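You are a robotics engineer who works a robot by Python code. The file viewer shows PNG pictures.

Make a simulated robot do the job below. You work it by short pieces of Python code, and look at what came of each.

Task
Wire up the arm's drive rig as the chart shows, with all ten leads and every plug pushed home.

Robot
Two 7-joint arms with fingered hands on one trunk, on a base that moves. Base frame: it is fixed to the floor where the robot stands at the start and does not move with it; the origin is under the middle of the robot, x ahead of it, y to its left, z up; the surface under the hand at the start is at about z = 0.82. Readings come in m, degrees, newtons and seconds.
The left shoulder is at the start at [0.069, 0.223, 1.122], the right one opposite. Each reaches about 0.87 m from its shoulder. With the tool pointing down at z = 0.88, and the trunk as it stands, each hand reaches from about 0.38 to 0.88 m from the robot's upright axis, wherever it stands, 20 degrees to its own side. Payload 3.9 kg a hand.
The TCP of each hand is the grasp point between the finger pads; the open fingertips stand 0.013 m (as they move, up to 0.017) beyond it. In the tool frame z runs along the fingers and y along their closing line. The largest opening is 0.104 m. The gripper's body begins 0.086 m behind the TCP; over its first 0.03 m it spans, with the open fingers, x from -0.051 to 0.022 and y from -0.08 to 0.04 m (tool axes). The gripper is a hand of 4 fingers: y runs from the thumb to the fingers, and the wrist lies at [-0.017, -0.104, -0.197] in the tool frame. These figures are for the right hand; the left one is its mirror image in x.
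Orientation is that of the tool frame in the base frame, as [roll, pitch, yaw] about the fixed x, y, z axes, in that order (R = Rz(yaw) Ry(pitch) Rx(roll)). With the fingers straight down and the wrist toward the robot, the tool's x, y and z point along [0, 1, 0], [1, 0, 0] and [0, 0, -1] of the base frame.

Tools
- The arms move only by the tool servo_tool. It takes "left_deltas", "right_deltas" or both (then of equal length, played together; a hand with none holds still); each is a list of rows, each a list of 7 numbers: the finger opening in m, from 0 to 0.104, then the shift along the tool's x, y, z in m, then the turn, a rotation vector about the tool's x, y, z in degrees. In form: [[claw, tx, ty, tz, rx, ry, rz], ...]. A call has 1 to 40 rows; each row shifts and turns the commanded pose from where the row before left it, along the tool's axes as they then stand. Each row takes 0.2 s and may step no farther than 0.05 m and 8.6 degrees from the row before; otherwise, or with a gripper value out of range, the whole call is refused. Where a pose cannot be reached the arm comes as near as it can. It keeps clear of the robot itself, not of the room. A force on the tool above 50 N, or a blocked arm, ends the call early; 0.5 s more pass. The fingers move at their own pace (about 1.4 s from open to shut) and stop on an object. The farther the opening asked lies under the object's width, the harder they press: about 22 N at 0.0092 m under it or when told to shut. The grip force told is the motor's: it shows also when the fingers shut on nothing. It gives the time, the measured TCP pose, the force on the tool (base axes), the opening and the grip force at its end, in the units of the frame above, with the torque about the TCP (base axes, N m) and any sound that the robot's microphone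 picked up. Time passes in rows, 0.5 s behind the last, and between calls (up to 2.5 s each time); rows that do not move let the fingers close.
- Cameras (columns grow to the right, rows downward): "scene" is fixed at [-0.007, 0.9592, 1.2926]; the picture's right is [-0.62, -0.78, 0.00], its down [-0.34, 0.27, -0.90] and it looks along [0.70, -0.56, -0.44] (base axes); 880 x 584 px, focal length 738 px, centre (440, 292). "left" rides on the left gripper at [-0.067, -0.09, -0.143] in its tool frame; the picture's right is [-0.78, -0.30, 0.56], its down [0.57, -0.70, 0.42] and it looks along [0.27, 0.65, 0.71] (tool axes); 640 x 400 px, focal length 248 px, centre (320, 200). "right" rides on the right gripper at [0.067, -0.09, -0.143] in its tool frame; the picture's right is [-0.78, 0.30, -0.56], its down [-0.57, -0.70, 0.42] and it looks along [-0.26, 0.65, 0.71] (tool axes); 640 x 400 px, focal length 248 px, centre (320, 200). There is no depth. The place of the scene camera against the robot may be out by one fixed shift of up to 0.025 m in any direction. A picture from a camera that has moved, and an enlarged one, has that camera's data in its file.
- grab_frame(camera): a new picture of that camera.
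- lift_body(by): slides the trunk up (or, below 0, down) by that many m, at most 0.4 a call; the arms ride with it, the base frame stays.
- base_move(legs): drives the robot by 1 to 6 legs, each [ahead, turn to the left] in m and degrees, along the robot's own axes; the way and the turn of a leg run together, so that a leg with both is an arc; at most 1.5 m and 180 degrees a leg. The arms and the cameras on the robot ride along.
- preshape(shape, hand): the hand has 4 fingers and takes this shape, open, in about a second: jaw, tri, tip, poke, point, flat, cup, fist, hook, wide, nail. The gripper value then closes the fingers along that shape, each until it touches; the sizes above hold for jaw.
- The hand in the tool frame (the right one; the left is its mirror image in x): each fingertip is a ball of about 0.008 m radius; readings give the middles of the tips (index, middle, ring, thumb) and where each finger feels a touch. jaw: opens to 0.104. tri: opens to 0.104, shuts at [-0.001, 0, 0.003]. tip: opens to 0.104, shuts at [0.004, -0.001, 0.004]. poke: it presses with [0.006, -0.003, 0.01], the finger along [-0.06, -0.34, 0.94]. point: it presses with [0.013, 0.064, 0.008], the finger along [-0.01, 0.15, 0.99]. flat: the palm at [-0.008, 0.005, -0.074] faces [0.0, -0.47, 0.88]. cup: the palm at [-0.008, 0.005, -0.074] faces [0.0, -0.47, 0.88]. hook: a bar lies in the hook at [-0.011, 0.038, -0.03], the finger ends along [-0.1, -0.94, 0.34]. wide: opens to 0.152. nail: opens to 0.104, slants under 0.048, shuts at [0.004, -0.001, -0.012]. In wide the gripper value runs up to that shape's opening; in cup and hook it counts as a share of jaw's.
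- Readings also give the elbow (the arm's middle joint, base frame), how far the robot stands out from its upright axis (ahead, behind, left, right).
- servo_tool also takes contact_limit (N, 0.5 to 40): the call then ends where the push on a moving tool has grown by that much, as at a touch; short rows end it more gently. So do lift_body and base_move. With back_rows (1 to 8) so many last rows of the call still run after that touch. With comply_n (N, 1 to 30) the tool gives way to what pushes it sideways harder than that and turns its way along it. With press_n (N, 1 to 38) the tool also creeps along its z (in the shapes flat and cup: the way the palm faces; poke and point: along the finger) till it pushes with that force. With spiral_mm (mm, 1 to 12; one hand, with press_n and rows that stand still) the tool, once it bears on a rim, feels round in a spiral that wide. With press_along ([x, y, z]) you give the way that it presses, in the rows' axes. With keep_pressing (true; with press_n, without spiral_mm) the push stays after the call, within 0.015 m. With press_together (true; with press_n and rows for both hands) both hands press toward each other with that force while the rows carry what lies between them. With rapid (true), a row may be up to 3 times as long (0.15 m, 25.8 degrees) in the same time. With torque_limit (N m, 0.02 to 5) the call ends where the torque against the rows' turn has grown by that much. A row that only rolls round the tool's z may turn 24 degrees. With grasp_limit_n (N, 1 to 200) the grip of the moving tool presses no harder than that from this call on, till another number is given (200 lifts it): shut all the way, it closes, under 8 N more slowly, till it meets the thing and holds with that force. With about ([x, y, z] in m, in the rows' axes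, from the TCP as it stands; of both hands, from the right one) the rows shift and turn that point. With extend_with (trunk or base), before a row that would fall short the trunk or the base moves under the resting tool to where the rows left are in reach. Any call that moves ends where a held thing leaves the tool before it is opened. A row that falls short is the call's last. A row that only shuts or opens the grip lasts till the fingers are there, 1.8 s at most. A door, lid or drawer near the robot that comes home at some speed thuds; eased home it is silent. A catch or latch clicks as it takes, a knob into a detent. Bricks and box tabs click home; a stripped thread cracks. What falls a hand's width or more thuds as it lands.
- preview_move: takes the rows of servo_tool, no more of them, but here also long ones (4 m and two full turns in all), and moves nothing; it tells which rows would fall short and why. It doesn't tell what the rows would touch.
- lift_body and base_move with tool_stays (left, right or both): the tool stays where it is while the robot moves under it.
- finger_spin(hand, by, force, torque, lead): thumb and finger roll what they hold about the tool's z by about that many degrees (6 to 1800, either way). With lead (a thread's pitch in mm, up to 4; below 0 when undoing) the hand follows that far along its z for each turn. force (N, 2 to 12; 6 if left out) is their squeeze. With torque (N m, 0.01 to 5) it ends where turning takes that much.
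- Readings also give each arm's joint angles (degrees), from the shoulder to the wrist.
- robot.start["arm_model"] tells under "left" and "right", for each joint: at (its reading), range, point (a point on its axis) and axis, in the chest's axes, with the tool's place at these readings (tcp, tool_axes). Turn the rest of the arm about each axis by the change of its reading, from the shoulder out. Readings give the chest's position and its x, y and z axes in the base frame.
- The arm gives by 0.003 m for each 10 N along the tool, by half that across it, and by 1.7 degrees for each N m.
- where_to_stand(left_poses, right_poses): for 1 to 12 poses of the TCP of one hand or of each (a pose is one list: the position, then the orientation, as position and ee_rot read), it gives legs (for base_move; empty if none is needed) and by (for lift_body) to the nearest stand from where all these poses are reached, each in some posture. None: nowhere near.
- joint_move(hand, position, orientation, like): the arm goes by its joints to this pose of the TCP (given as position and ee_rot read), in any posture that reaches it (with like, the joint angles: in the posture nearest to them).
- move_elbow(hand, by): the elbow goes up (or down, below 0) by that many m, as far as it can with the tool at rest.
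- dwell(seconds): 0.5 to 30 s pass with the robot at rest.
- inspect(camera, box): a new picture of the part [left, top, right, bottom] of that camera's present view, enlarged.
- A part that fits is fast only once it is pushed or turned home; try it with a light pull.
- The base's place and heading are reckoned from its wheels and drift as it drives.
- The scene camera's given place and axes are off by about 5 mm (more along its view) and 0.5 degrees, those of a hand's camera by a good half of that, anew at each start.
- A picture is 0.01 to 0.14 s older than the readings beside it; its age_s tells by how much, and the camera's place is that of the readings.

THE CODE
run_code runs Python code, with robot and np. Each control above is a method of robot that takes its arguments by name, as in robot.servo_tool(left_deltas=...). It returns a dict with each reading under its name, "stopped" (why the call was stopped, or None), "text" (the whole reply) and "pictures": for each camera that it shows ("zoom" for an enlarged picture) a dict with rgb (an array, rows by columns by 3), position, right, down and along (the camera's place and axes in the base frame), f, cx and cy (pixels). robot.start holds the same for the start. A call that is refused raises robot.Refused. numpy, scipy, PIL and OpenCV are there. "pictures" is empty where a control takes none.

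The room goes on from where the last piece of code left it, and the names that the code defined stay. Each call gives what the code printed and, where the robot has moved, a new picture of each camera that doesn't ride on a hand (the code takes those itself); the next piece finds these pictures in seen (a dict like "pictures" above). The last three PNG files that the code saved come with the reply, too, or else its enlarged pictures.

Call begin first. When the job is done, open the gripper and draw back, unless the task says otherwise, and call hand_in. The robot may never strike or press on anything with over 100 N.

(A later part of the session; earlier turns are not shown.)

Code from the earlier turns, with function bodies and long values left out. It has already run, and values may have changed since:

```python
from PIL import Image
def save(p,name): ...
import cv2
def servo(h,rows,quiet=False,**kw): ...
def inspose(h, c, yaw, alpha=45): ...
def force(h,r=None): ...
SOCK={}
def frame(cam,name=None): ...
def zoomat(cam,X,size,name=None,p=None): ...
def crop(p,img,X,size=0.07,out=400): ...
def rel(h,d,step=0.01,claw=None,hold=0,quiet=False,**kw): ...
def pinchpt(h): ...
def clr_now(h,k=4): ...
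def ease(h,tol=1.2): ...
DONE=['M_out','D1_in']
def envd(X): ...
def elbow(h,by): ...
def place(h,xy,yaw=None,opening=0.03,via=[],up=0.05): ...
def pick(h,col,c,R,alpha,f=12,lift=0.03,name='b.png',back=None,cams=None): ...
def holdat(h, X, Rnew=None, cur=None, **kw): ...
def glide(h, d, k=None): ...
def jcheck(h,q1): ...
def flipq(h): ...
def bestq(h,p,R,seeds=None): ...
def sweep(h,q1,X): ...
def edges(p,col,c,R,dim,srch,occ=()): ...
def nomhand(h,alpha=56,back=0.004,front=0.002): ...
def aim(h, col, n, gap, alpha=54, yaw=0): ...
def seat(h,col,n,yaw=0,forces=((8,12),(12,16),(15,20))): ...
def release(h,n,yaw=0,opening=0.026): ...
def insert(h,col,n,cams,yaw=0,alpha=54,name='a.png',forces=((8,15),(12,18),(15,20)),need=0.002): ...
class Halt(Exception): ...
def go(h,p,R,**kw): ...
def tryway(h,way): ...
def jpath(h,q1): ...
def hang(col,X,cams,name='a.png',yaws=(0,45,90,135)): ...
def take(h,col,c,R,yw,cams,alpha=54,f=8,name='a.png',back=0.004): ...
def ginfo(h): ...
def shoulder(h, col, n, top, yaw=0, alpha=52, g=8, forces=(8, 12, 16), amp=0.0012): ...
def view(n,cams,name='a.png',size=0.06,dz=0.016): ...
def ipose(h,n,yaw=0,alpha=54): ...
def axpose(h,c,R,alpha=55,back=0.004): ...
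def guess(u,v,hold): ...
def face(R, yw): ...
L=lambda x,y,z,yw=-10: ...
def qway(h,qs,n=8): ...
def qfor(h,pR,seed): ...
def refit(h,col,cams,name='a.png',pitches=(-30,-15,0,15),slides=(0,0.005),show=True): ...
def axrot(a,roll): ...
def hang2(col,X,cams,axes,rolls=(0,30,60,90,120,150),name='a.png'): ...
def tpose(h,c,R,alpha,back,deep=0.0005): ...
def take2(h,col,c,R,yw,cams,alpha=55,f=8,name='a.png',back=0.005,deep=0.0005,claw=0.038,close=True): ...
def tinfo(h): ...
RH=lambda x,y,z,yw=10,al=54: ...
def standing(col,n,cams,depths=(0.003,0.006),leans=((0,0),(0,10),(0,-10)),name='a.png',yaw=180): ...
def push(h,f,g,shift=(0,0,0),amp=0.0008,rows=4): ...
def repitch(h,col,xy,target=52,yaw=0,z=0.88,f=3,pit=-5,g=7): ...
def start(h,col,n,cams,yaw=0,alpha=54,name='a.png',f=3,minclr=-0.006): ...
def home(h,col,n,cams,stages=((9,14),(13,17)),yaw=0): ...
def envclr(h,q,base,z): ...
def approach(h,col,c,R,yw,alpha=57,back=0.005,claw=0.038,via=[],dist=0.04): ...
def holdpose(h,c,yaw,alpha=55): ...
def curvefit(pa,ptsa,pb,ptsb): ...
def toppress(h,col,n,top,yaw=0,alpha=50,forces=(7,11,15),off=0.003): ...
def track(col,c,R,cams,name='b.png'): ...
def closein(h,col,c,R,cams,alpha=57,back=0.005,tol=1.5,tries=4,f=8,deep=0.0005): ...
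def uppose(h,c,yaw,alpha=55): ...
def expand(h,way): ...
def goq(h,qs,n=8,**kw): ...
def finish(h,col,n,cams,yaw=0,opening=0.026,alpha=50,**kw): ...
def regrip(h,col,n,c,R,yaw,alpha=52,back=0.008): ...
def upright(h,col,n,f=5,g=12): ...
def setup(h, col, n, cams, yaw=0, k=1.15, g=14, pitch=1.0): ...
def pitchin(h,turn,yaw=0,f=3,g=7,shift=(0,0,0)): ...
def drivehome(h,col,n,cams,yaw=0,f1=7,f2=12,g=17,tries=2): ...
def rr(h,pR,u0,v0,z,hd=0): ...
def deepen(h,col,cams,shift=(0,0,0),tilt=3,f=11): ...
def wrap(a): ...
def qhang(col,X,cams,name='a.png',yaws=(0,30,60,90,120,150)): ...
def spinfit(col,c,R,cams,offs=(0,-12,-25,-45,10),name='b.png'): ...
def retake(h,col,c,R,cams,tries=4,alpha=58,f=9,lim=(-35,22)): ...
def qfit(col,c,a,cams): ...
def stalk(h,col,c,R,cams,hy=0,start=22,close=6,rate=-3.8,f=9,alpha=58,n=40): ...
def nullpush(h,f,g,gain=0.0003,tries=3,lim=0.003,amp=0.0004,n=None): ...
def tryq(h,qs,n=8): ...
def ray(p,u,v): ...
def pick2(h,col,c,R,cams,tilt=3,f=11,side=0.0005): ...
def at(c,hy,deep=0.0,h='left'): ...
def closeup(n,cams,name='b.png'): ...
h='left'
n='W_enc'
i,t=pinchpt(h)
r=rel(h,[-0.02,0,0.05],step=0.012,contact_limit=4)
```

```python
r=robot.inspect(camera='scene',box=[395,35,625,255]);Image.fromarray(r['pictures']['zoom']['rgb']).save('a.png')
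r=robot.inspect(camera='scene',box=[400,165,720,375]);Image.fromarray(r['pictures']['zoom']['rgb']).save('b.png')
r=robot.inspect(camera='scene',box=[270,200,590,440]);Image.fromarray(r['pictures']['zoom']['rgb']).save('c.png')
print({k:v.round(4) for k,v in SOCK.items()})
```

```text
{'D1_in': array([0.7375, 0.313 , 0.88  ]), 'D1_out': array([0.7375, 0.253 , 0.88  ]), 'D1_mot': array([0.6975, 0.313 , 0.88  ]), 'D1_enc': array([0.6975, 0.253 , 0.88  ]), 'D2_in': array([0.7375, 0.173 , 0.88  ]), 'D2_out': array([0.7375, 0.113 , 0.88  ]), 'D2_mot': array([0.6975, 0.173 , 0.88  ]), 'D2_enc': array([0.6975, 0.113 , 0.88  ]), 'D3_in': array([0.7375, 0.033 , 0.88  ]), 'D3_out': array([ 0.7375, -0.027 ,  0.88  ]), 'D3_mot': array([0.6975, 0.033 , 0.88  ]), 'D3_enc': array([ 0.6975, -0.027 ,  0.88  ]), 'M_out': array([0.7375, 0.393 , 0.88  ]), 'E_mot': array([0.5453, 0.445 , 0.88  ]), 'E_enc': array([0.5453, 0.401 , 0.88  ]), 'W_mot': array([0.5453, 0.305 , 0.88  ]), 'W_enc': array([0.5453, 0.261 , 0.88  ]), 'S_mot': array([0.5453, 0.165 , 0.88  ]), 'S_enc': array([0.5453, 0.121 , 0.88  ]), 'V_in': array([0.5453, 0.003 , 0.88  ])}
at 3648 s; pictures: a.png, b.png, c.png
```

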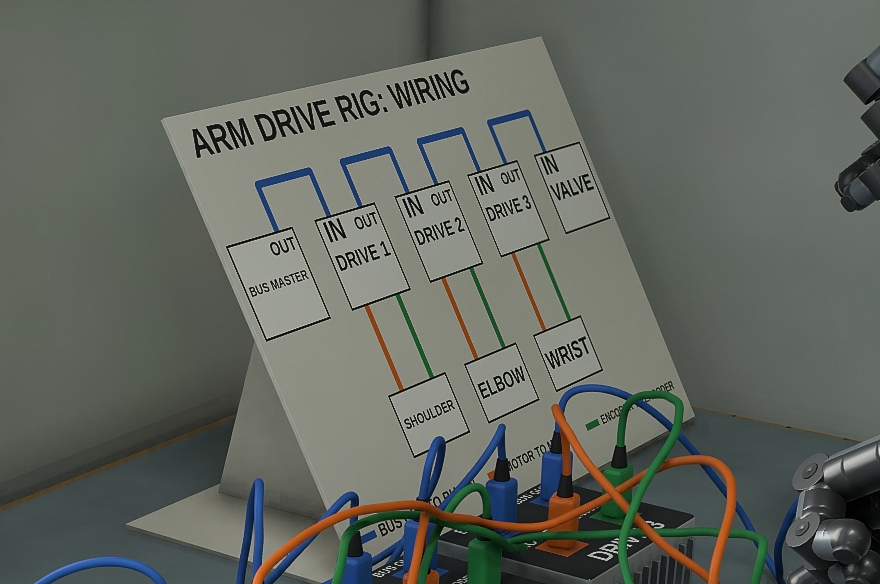

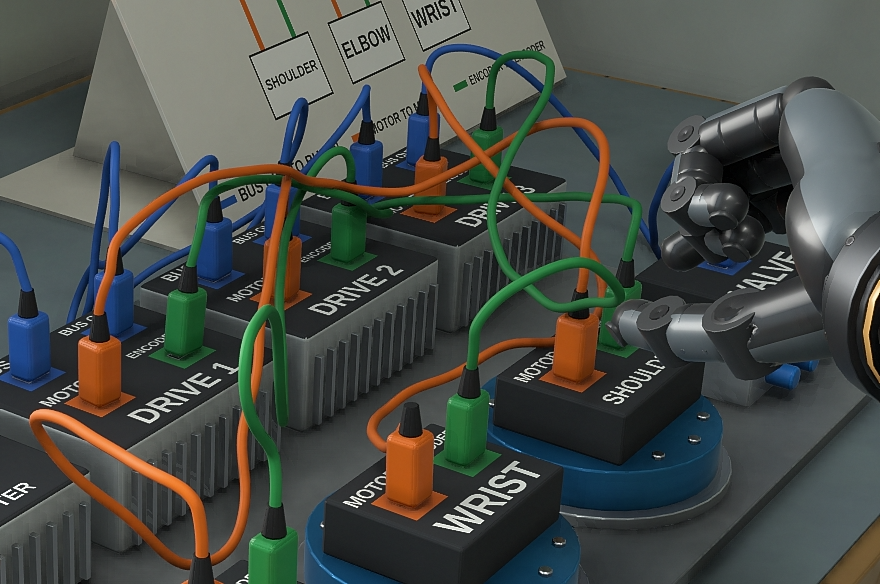

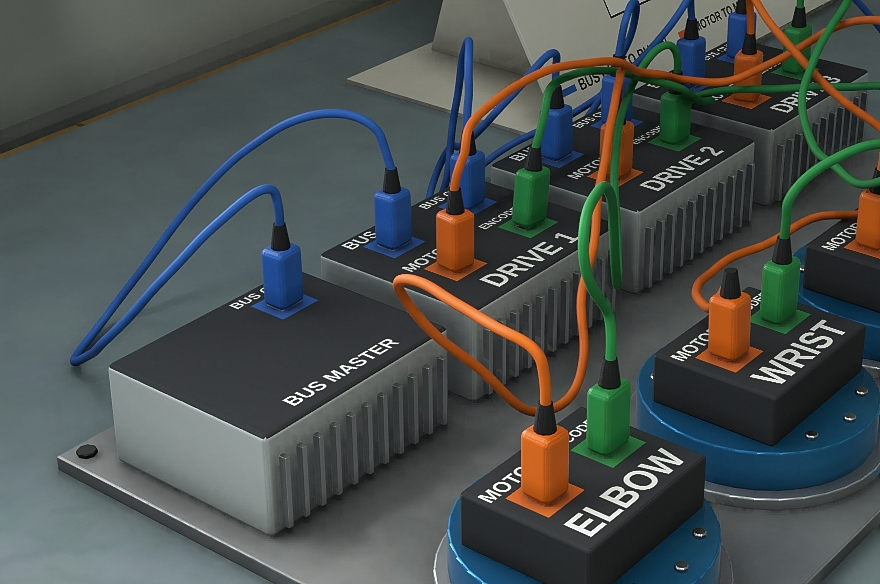

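```python
p,R=L(0.48,0.35,0.96,-10)
try:
    rel('left',[0,0,0.02],quiet=True)
    go('left',p,R)
except Halt as e: print(e)
X=SOCK['W_mot']+[0.01,0,0.025]
ims=[]
for k in ['left','scene','right']:
    q=zoomat(k,X,147 if k=='scene' else 150);ims.append(crop(q,q['rgb'],X,0.11,550))
Image.fromarray(np.hstack(ims)).save('a.png')
save(frame('left'),'b.png')
```

```text
left err 1.3 0.3 q [-21  47 -46 132 -14 -12 -26] F [ 0.3 -0.2  0.4] w 0.0278 clr 0.1 thumb motors now 0.1 thumb
at 3650 s; pictures: scene, a.png, b.png
```

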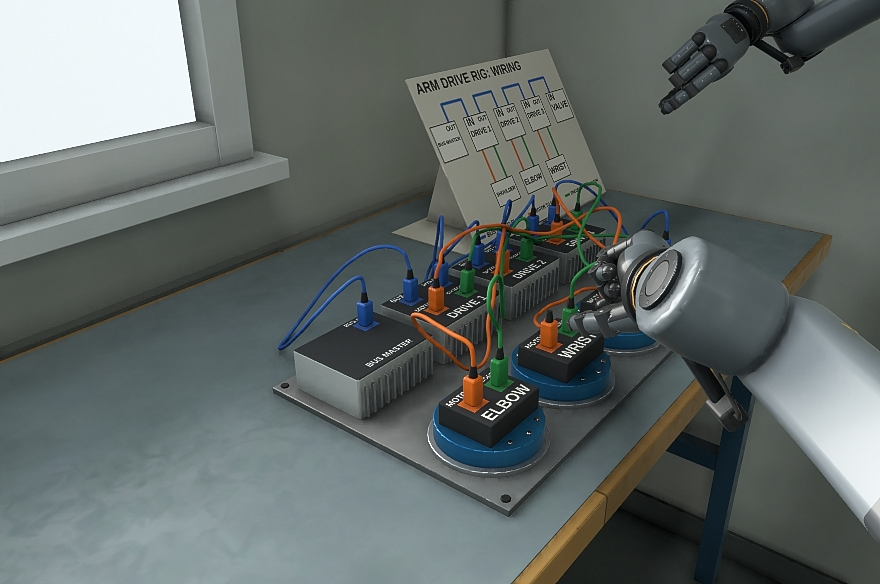

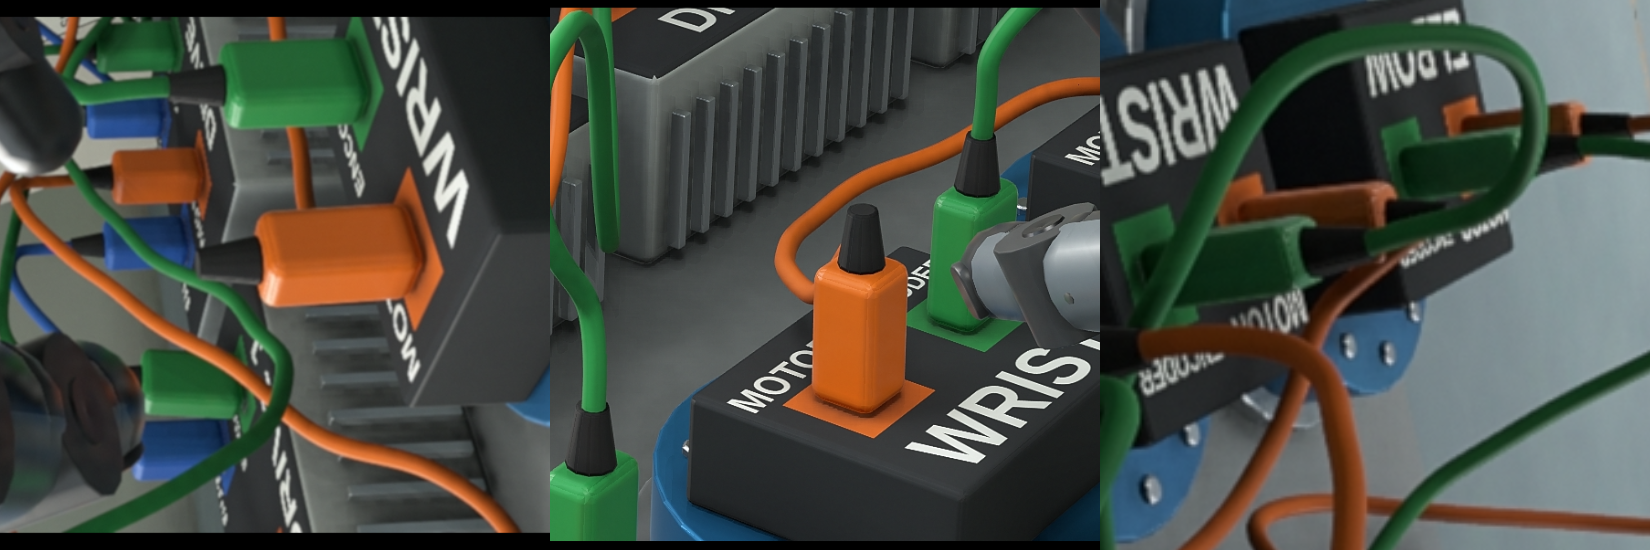

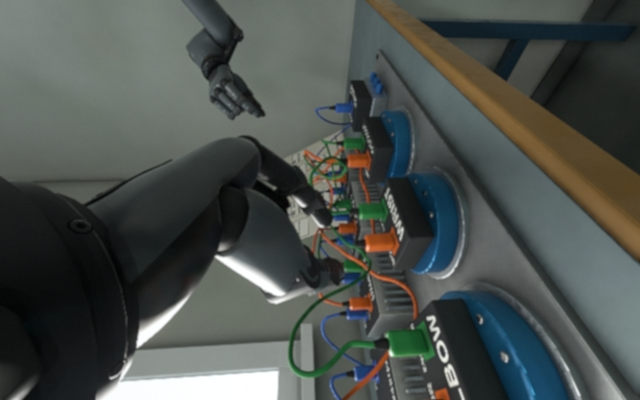

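```python
CAMOFF=np.array([-0.067,-0.09,-0.143])
def campose(C,yaw=0,al=54):
    p,R=inspose('left',[0.5,0.3,0.95],yaw,al)
    return np.array(C)-R@CAMOFF,R
def upright(p,X,size=0.04,out=330,dz=0.010):
    # resample on a vertical plane through X that faces the camera
    d=X-p['position'];d[2]=0;d/=np.linalg.norm(d);e=np.array([d[1],-d[0],0])
    s=(np.arange(out)-out/2+0.5)/out*size
    P=X+[0,0,dz]+s[None,:,None]*e-s[:,None,None]*np.array([0,0,1.])
    Q=P-p['position'];z=Q@p['along']
    mx=(p['cx']+p['f']*(Q@p['right'])/z).astype(np.float32);my=(p['cy']+p['f']*(Q@p['down'])/z).astype(np.float32)
    return cv2.remap(p['rgb'],mx,my,cv2.INTER_CUBIC)
def sheet(cam,names,name='a.png',cols=4,size=0.04,out=330):
    full=frame(cam) if cam!='scene' else None;ims=[]
    for n in names:
        X=SOCK[n].copy();p=zoomat(cam,X+[0,0,0.01],147 if cam=='scene' else 107,p=full)
        im=upright(p,X,size,out).copy();cv2.putText(im,n,(5,20),cv2.FONT_HERSHEY_SIMPLEX,0.65,(255,255,0),2);ims.append(im)
    while len(ims)%cols: ims.append(np.zeros_like(ims[0]))
    Image.fromarray(np.vstack([np.hstack(ims[i:i+cols]) for i in range(0,len(ims),cols)])).save(name)
p,R=campose([0.31,0.37,0.888]);print(p)
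go('left',p,R)
sheet('left',['E_mot','E_enc','W_mot','W_enc','M_out','D1_in','D1_mot','D1_out','D1_enc','D2_in','D2_mot','S_mot'])
```

```text
[0.4784 0.3026 0.8771]
left err 2.2 0.2 q [-31  17 -45 111 -29  -6 -34] F [ 0.2 -0.2  0.1] w 0.0278 clr 0.05 thumb motors now 0.05 thumb
at 3652 s; pictures: scene, a.png
```

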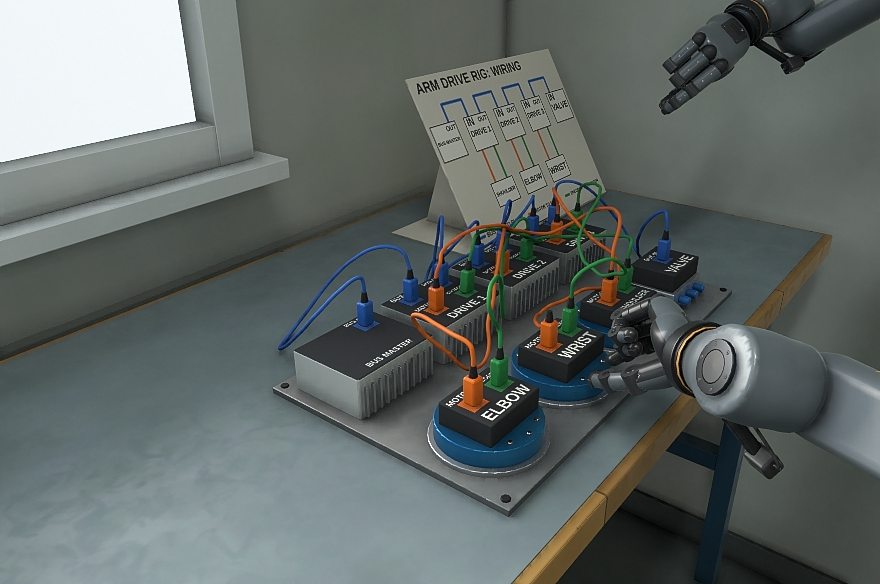

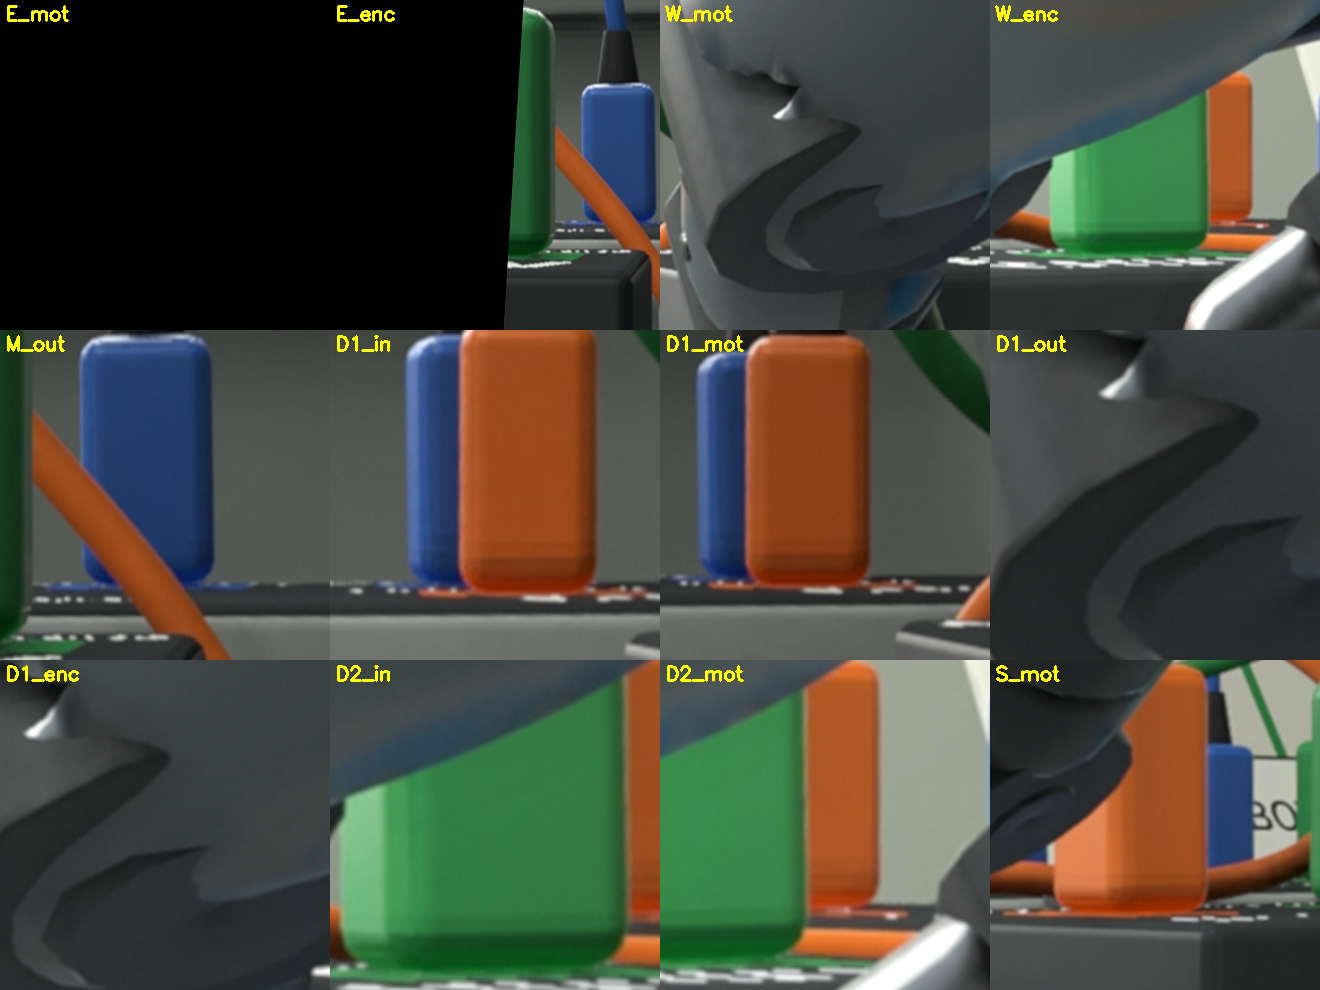

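```python
def look(C,yaw,al,names,name):
    p,R=campose(C,yaw,al);print(p.round(3))
    go('left',p,R,minclr=0.03)
    sheet('left',names,name)
try:
    look([0.33,0.47,0.888],0,72,['E_mot','E_enc','W_mot','W_enc','M_out','D1_in','D1_mot','D1_out','D1_enc','D2_in','D2_mot','S_mot'],'a.png')
    look([0.33,0.30,0.888],0,72,['W_mot','W_enc','S_mot','S_enc','D1_out','D1_enc','D2_in','D2_mot','D2_out','D2_enc','D3_mot','V_in'],'b.png')
except Halt as e: print(e)
```

```text
[0.494 0.403 0.93 ]
left err 1.0 0.3 q [-39  22 -31 114 -29  18 -39] F [-0.1  0.1 -0.2] w 0.0278 clr 0.051 thumb motors now 0.057 thumb
[0.494 0.233 0.93 ]
left err 2.7 0.4 q [-37  -1 -47 105 -18   7 -71] F [-0.1 -0.  -0.4] w 0.0278 clr 0.057 thumb motors now 0.055 thumb
at 3657 s; pictures: scene, a.png, b.png
```

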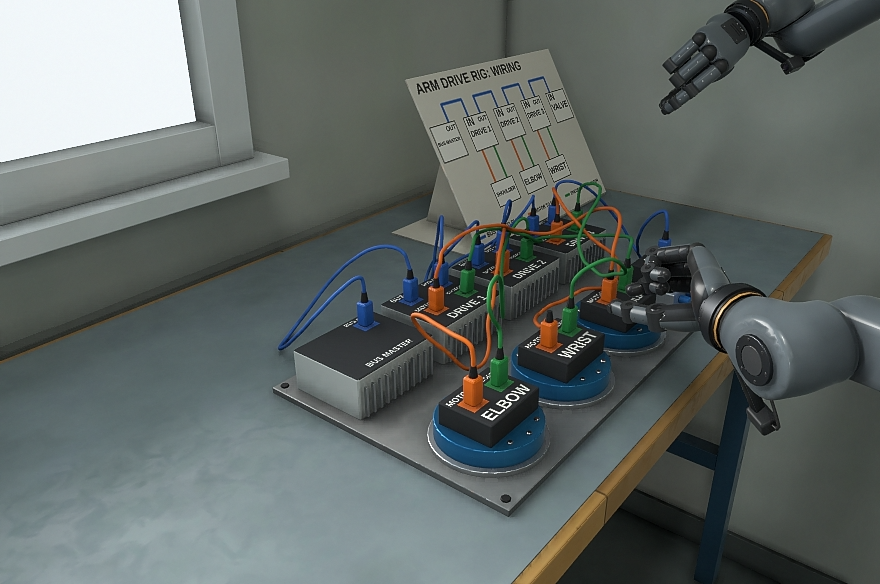

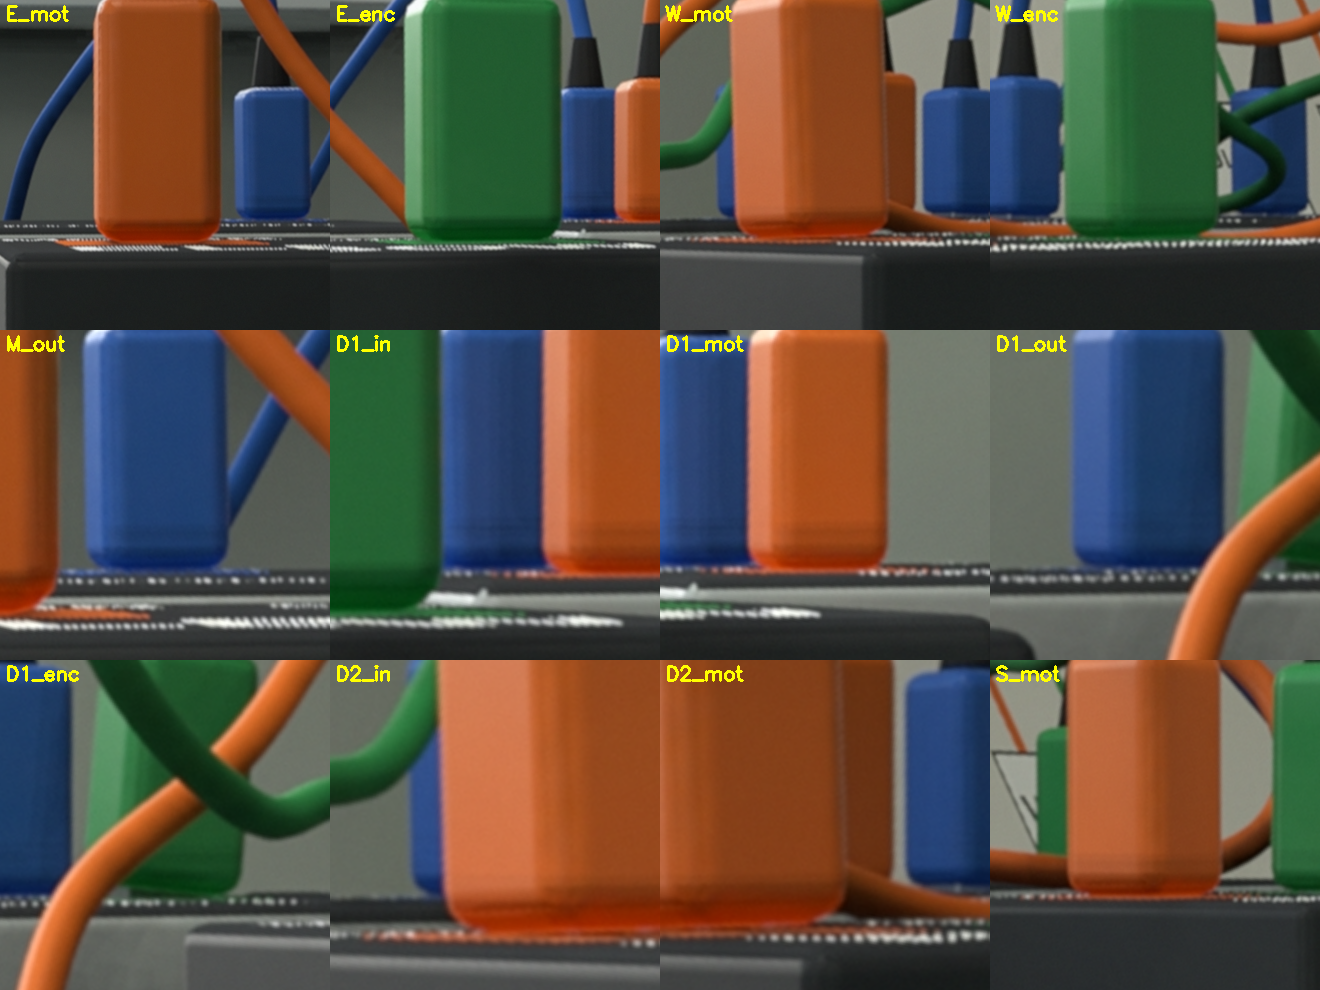

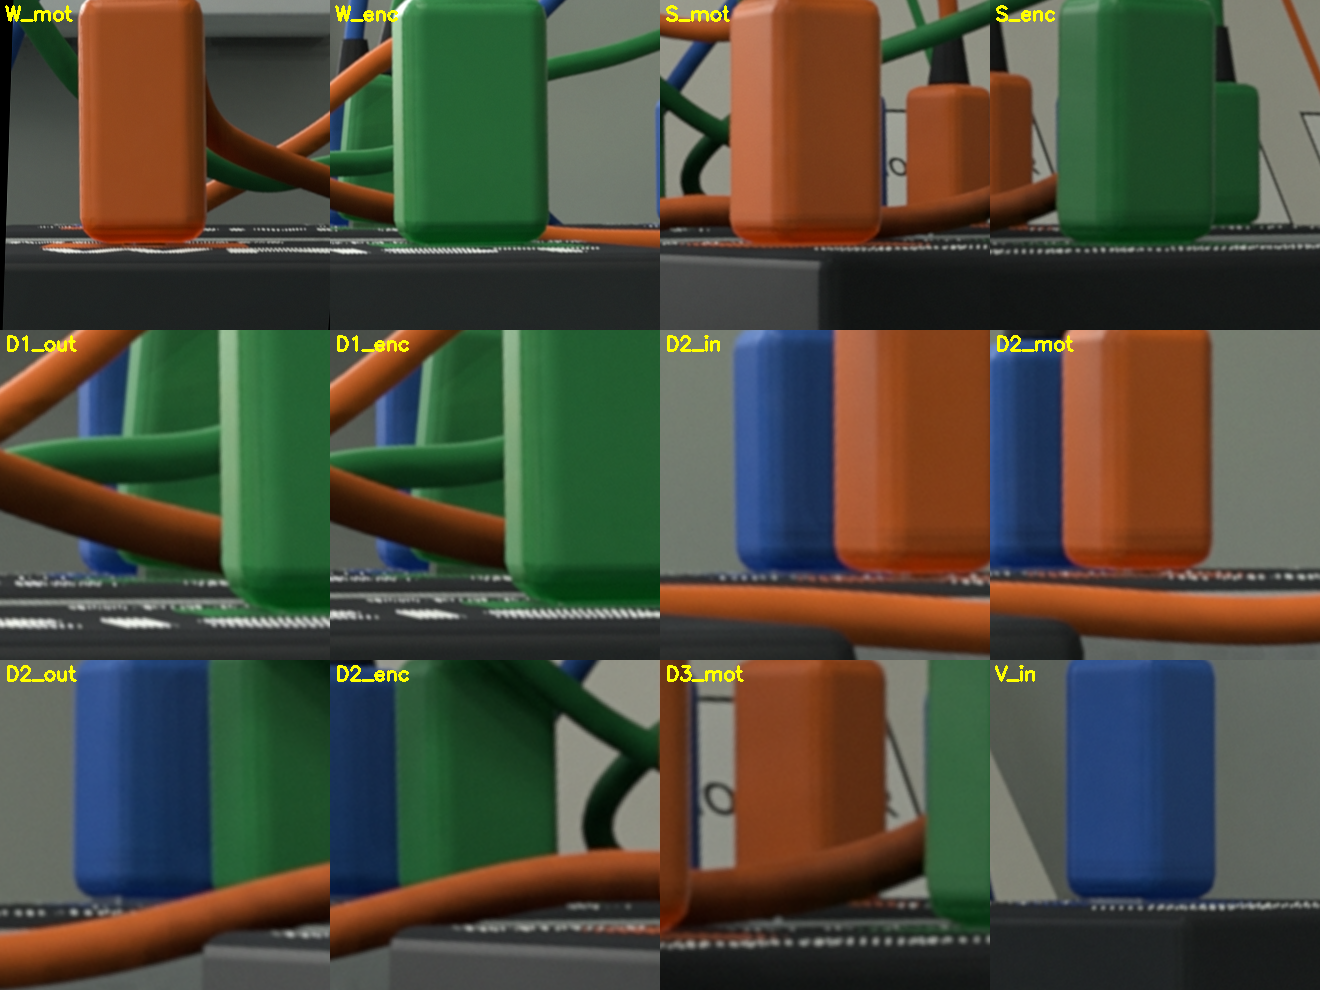

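```python
try:
    look([0.32,0.215,0.89],12,72,['D1_enc','D1_out','D2_in','D2_mot','D2_out','D2_enc','D3_in','D3_mot','D3_out','D3_enc','V_in','S_enc'],'a.png')
    look([0.32,0.405,0.89],0,72,['D1_enc','D1_out','D2_in','D2_mot','D2_out','D2_enc','D3_in','D3_mot','D3_out','D3_enc','V_in','D1_in'],'b.png')
except Halt as e: print(e)
```

```text
[0.494 0.183 0.932]
NOT REACHED: left hand would fall short: row 1, 2 (row 1: the arm would meet the robot's body; short by 0.023 m and 5.0 degrees; another posture of the arm reaches the last pose; with extend_with the robot looks for a place from which the rows are in reach)
move not done
at 3657 s; pictures: scene
```

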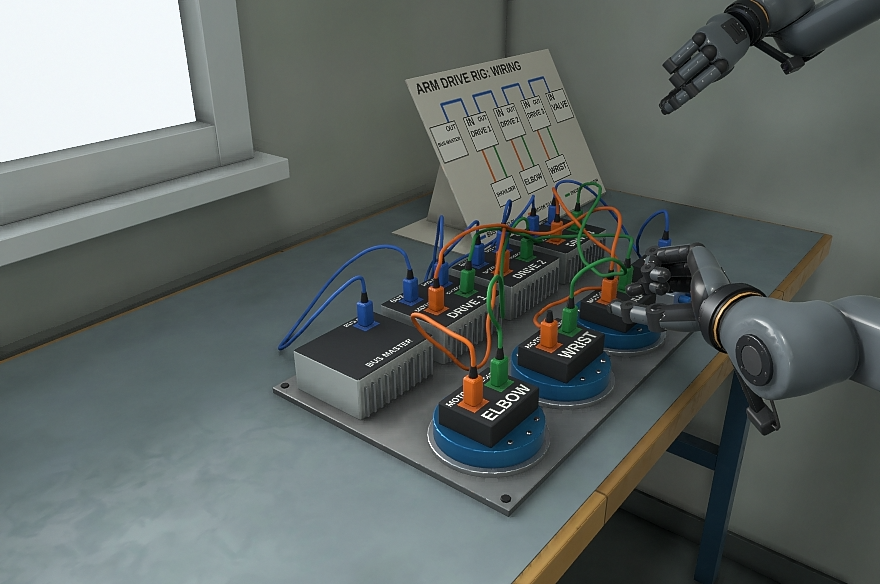

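```python
def vis(C,n):
    X=SOCK[n][:2];C=np.array(C[:2]);D=np.linalg.norm(X-C);d=(X-C)/D;m=9
    for k,Y in SOCK.items():
        if k==n: continue
        t=(Y[:2]-C)@d
        if 0<t<D:
            off=abs((Y[:2]-C)@[-d[1],d[0]])*D/t;m=min(m,off-0.0095*D/t-0.009)
    return m
for vc in np.arange(0.14,0.56,0.02):
    print(round(vc,2),[n for n in SOCK if n[0]=='D' and vis([0.33,vc],n)>-0.003])
```

```text
0.14 ['D1_in', 'D1_mot', 'D1_enc', 'D3_out', 'D3_mot', 'D3_enc']
0.16 ['D1_enc', 'D3_out', 'D3_mot', 'D3_enc']
0.18 ['D1_enc', 'D2_enc', 'D3_out', 'D3_mot', 'D3_enc']
0.2 ['D1_enc', 'D2_mot', 'D2_enc', 'D3_out', 'D3_mot', 'D3_enc']
0.22 ['D1_mot', 'D1_enc', 'D2_mot', 'D3_out', 'D3_enc']
0.24 ['D1_mot', 'D1_enc', 'D2_mot', 'D3_out', 'D3_enc']
0.26 ['D1_mot', 'D2_mot', 'D3_in', 'D3_enc']
0.28 ['D2_out', 'D2_mot', 'D2_enc', 'D3_in', 'D3_enc']
0.3 ['D2_out', 'D2_mot', 'D2_enc', 'D3_mot']
0.32 ['D1_enc', 'D2_out', 'D2_mot', 'D2_enc']
0.34 ['D1_mot', 'D1_enc', 'D2_out', 'D2_mot', 'D2_enc', 'D3_out']
0.36 ['D1_mot', 'D2_out', 'D2_enc', 'D3_in']
0.38 ['D1_mot', 'D2_out', 'D2_enc', 'D3_in', 'D3_enc']
0.4 ['D1_mot', 'D2_in', 'D2_enc', 'D3_in', 'D3_mot']
0.42 ['D1_out', 'D1_mot', 'D1_enc', 'D2_in', 'D2_enc', 'D3_in', 'D3_mot']
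0.44 ['D1_out', 'D1_mot', 'D1_enc', 'D2_mot', 'D3_in', 'D3_mot']
0.46 ['D1_out', 'D1_mot', 'D1_enc', 'D3_in', 'D3_mot']
0.48 ['D1_out', 'D1_mot', 'D1_enc', 'D2_out', 'D3_mot']
0.5 ['D1_out', 'D1_enc', 'D2_in', 'D3_mot', 'D3_enc']
0.52 ['D1_out', 'D1_enc', 'D2_in', 'D2_enc', 'D3_mot', 'D3_enc']
0.54 ['D1_in', 'D1_enc', 'D2_in', 'D2_mot', 'D3_enc']
at 3657 s; pictures: none, as the robot has not moved
```

```python
try:
    look([0.33,0.24,0.89],-12,72,['D1_enc','D1_mot','D2_mot','D3_in','D3_out','D3_enc','V_in','S_enc'],'a.png')
    look([0.33,0.34,0.89],0,72,['D1_enc','D1_mot','D2_out','D2_mot','D2_enc','D3_out','D3_in','V_in'],'b.png')
    look([0.33,0.415,0.89],0,72,['D1_enc','D1_out','D2_in','D2_enc','D3_in','D3_mot','D1_in','M_out'],'c.png')
except Halt as e: print(e)
```

```text
[0.476 0.14  0.932]
left err 1.2 0.4 q [-27   0 -56 100 -18   2 -68] F [-0.1  0.1 -0. ] w 0.0278 clr 0.059 thumb motors now 0.067 thumb
[0.494 0.273 0.932]
left err 2.7 0.4 q [-36   7 -45 110 -18   7 -65] F [-0.  -0.1 -0.3] w 0.0278 clr 0.059 thumb motors now 0.06 thumb
[0.494 0.348 0.932]
left err 2.2 0.2 q [-36  19 -40 116 -15   9 -58] F [-0.1 -0.3 -0.3] w 0.0278 clr 0.059 thumb motors now 0.06 thumb
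at 3662 s; pictures: scene, a.png, b.png, c.png
```

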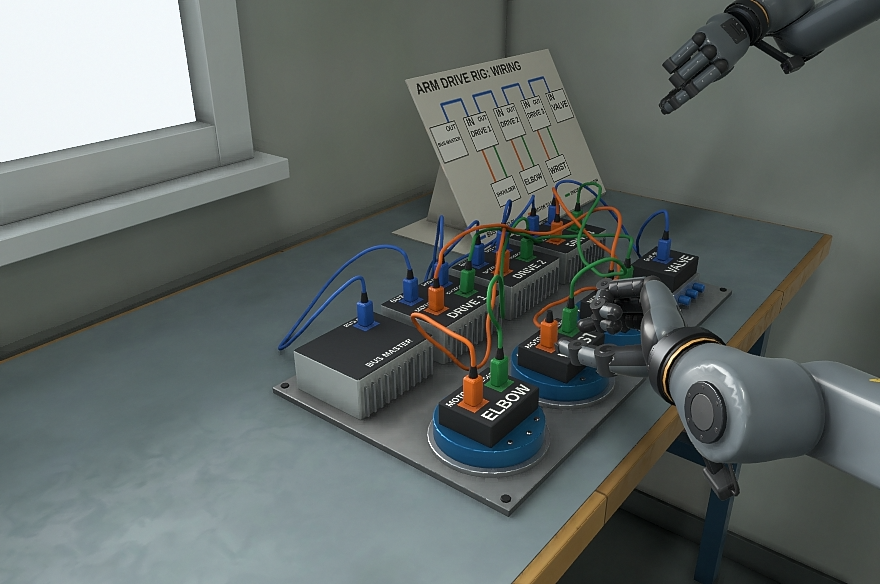

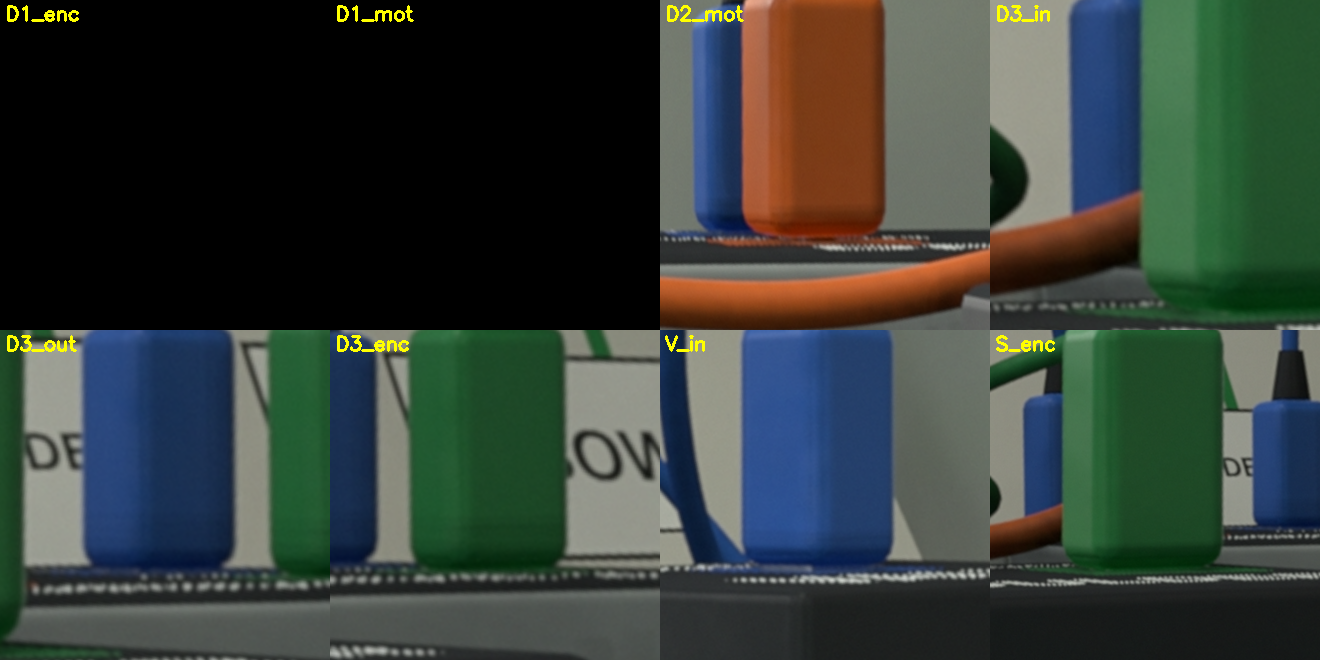

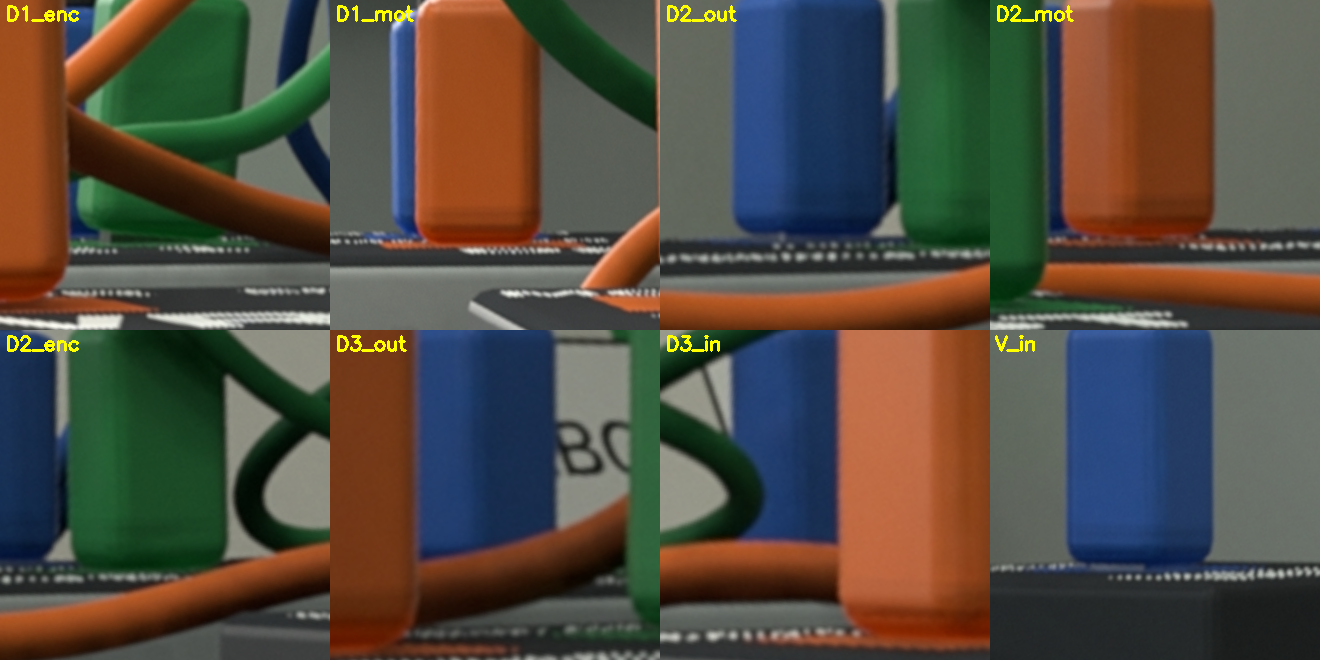

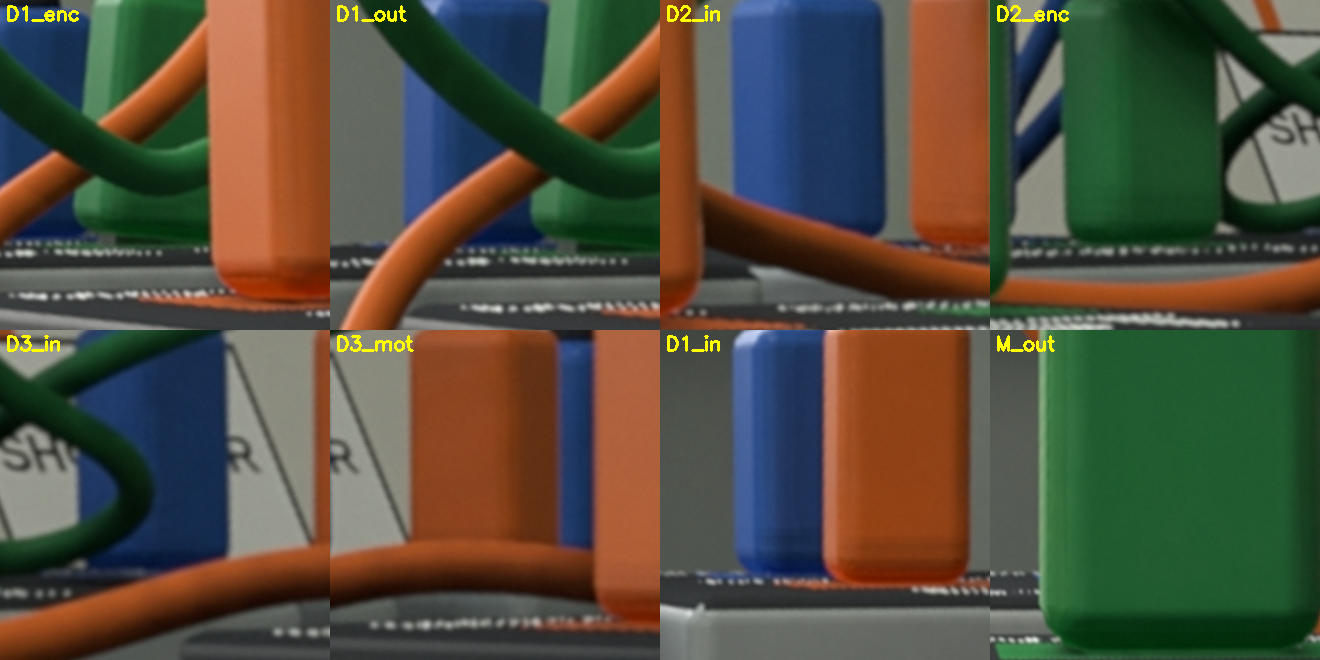

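```python
try:
    go('left',*L(0.49,0.35,1.02,0))
    go('left',*L(0.56,0.27,1.08,0))
except Halt as e: print(e)
X=np.array([0.67,0.17,0.93])
q=zoomat('left',X,260);save(q,'a.png')
q=zoomat('right',X,260);save(q,'b.png')
r=robot.inspect(camera='scene',box=[440,190,650,330]);Image.fromarray(r['pictures']['zoom']['rgb']).save('c.png')
```

```text
left err 2.2 0.2 q [-30  29 -43 142  -8 -30 -46] F [0.  0.3 0.1] w 0.0278 clr 0.089 thumb motors now 0.141 thumb
left err 3.1 0.2 q [ -8  12 -48 134 -11 -50 -42] F [-0.2 -0.1 -0.2] w 0.0278 clr 0.147 thumb plugs now 0.165 thumb
at 3666 s; pictures: scene, a.png, b.png, c.png
```

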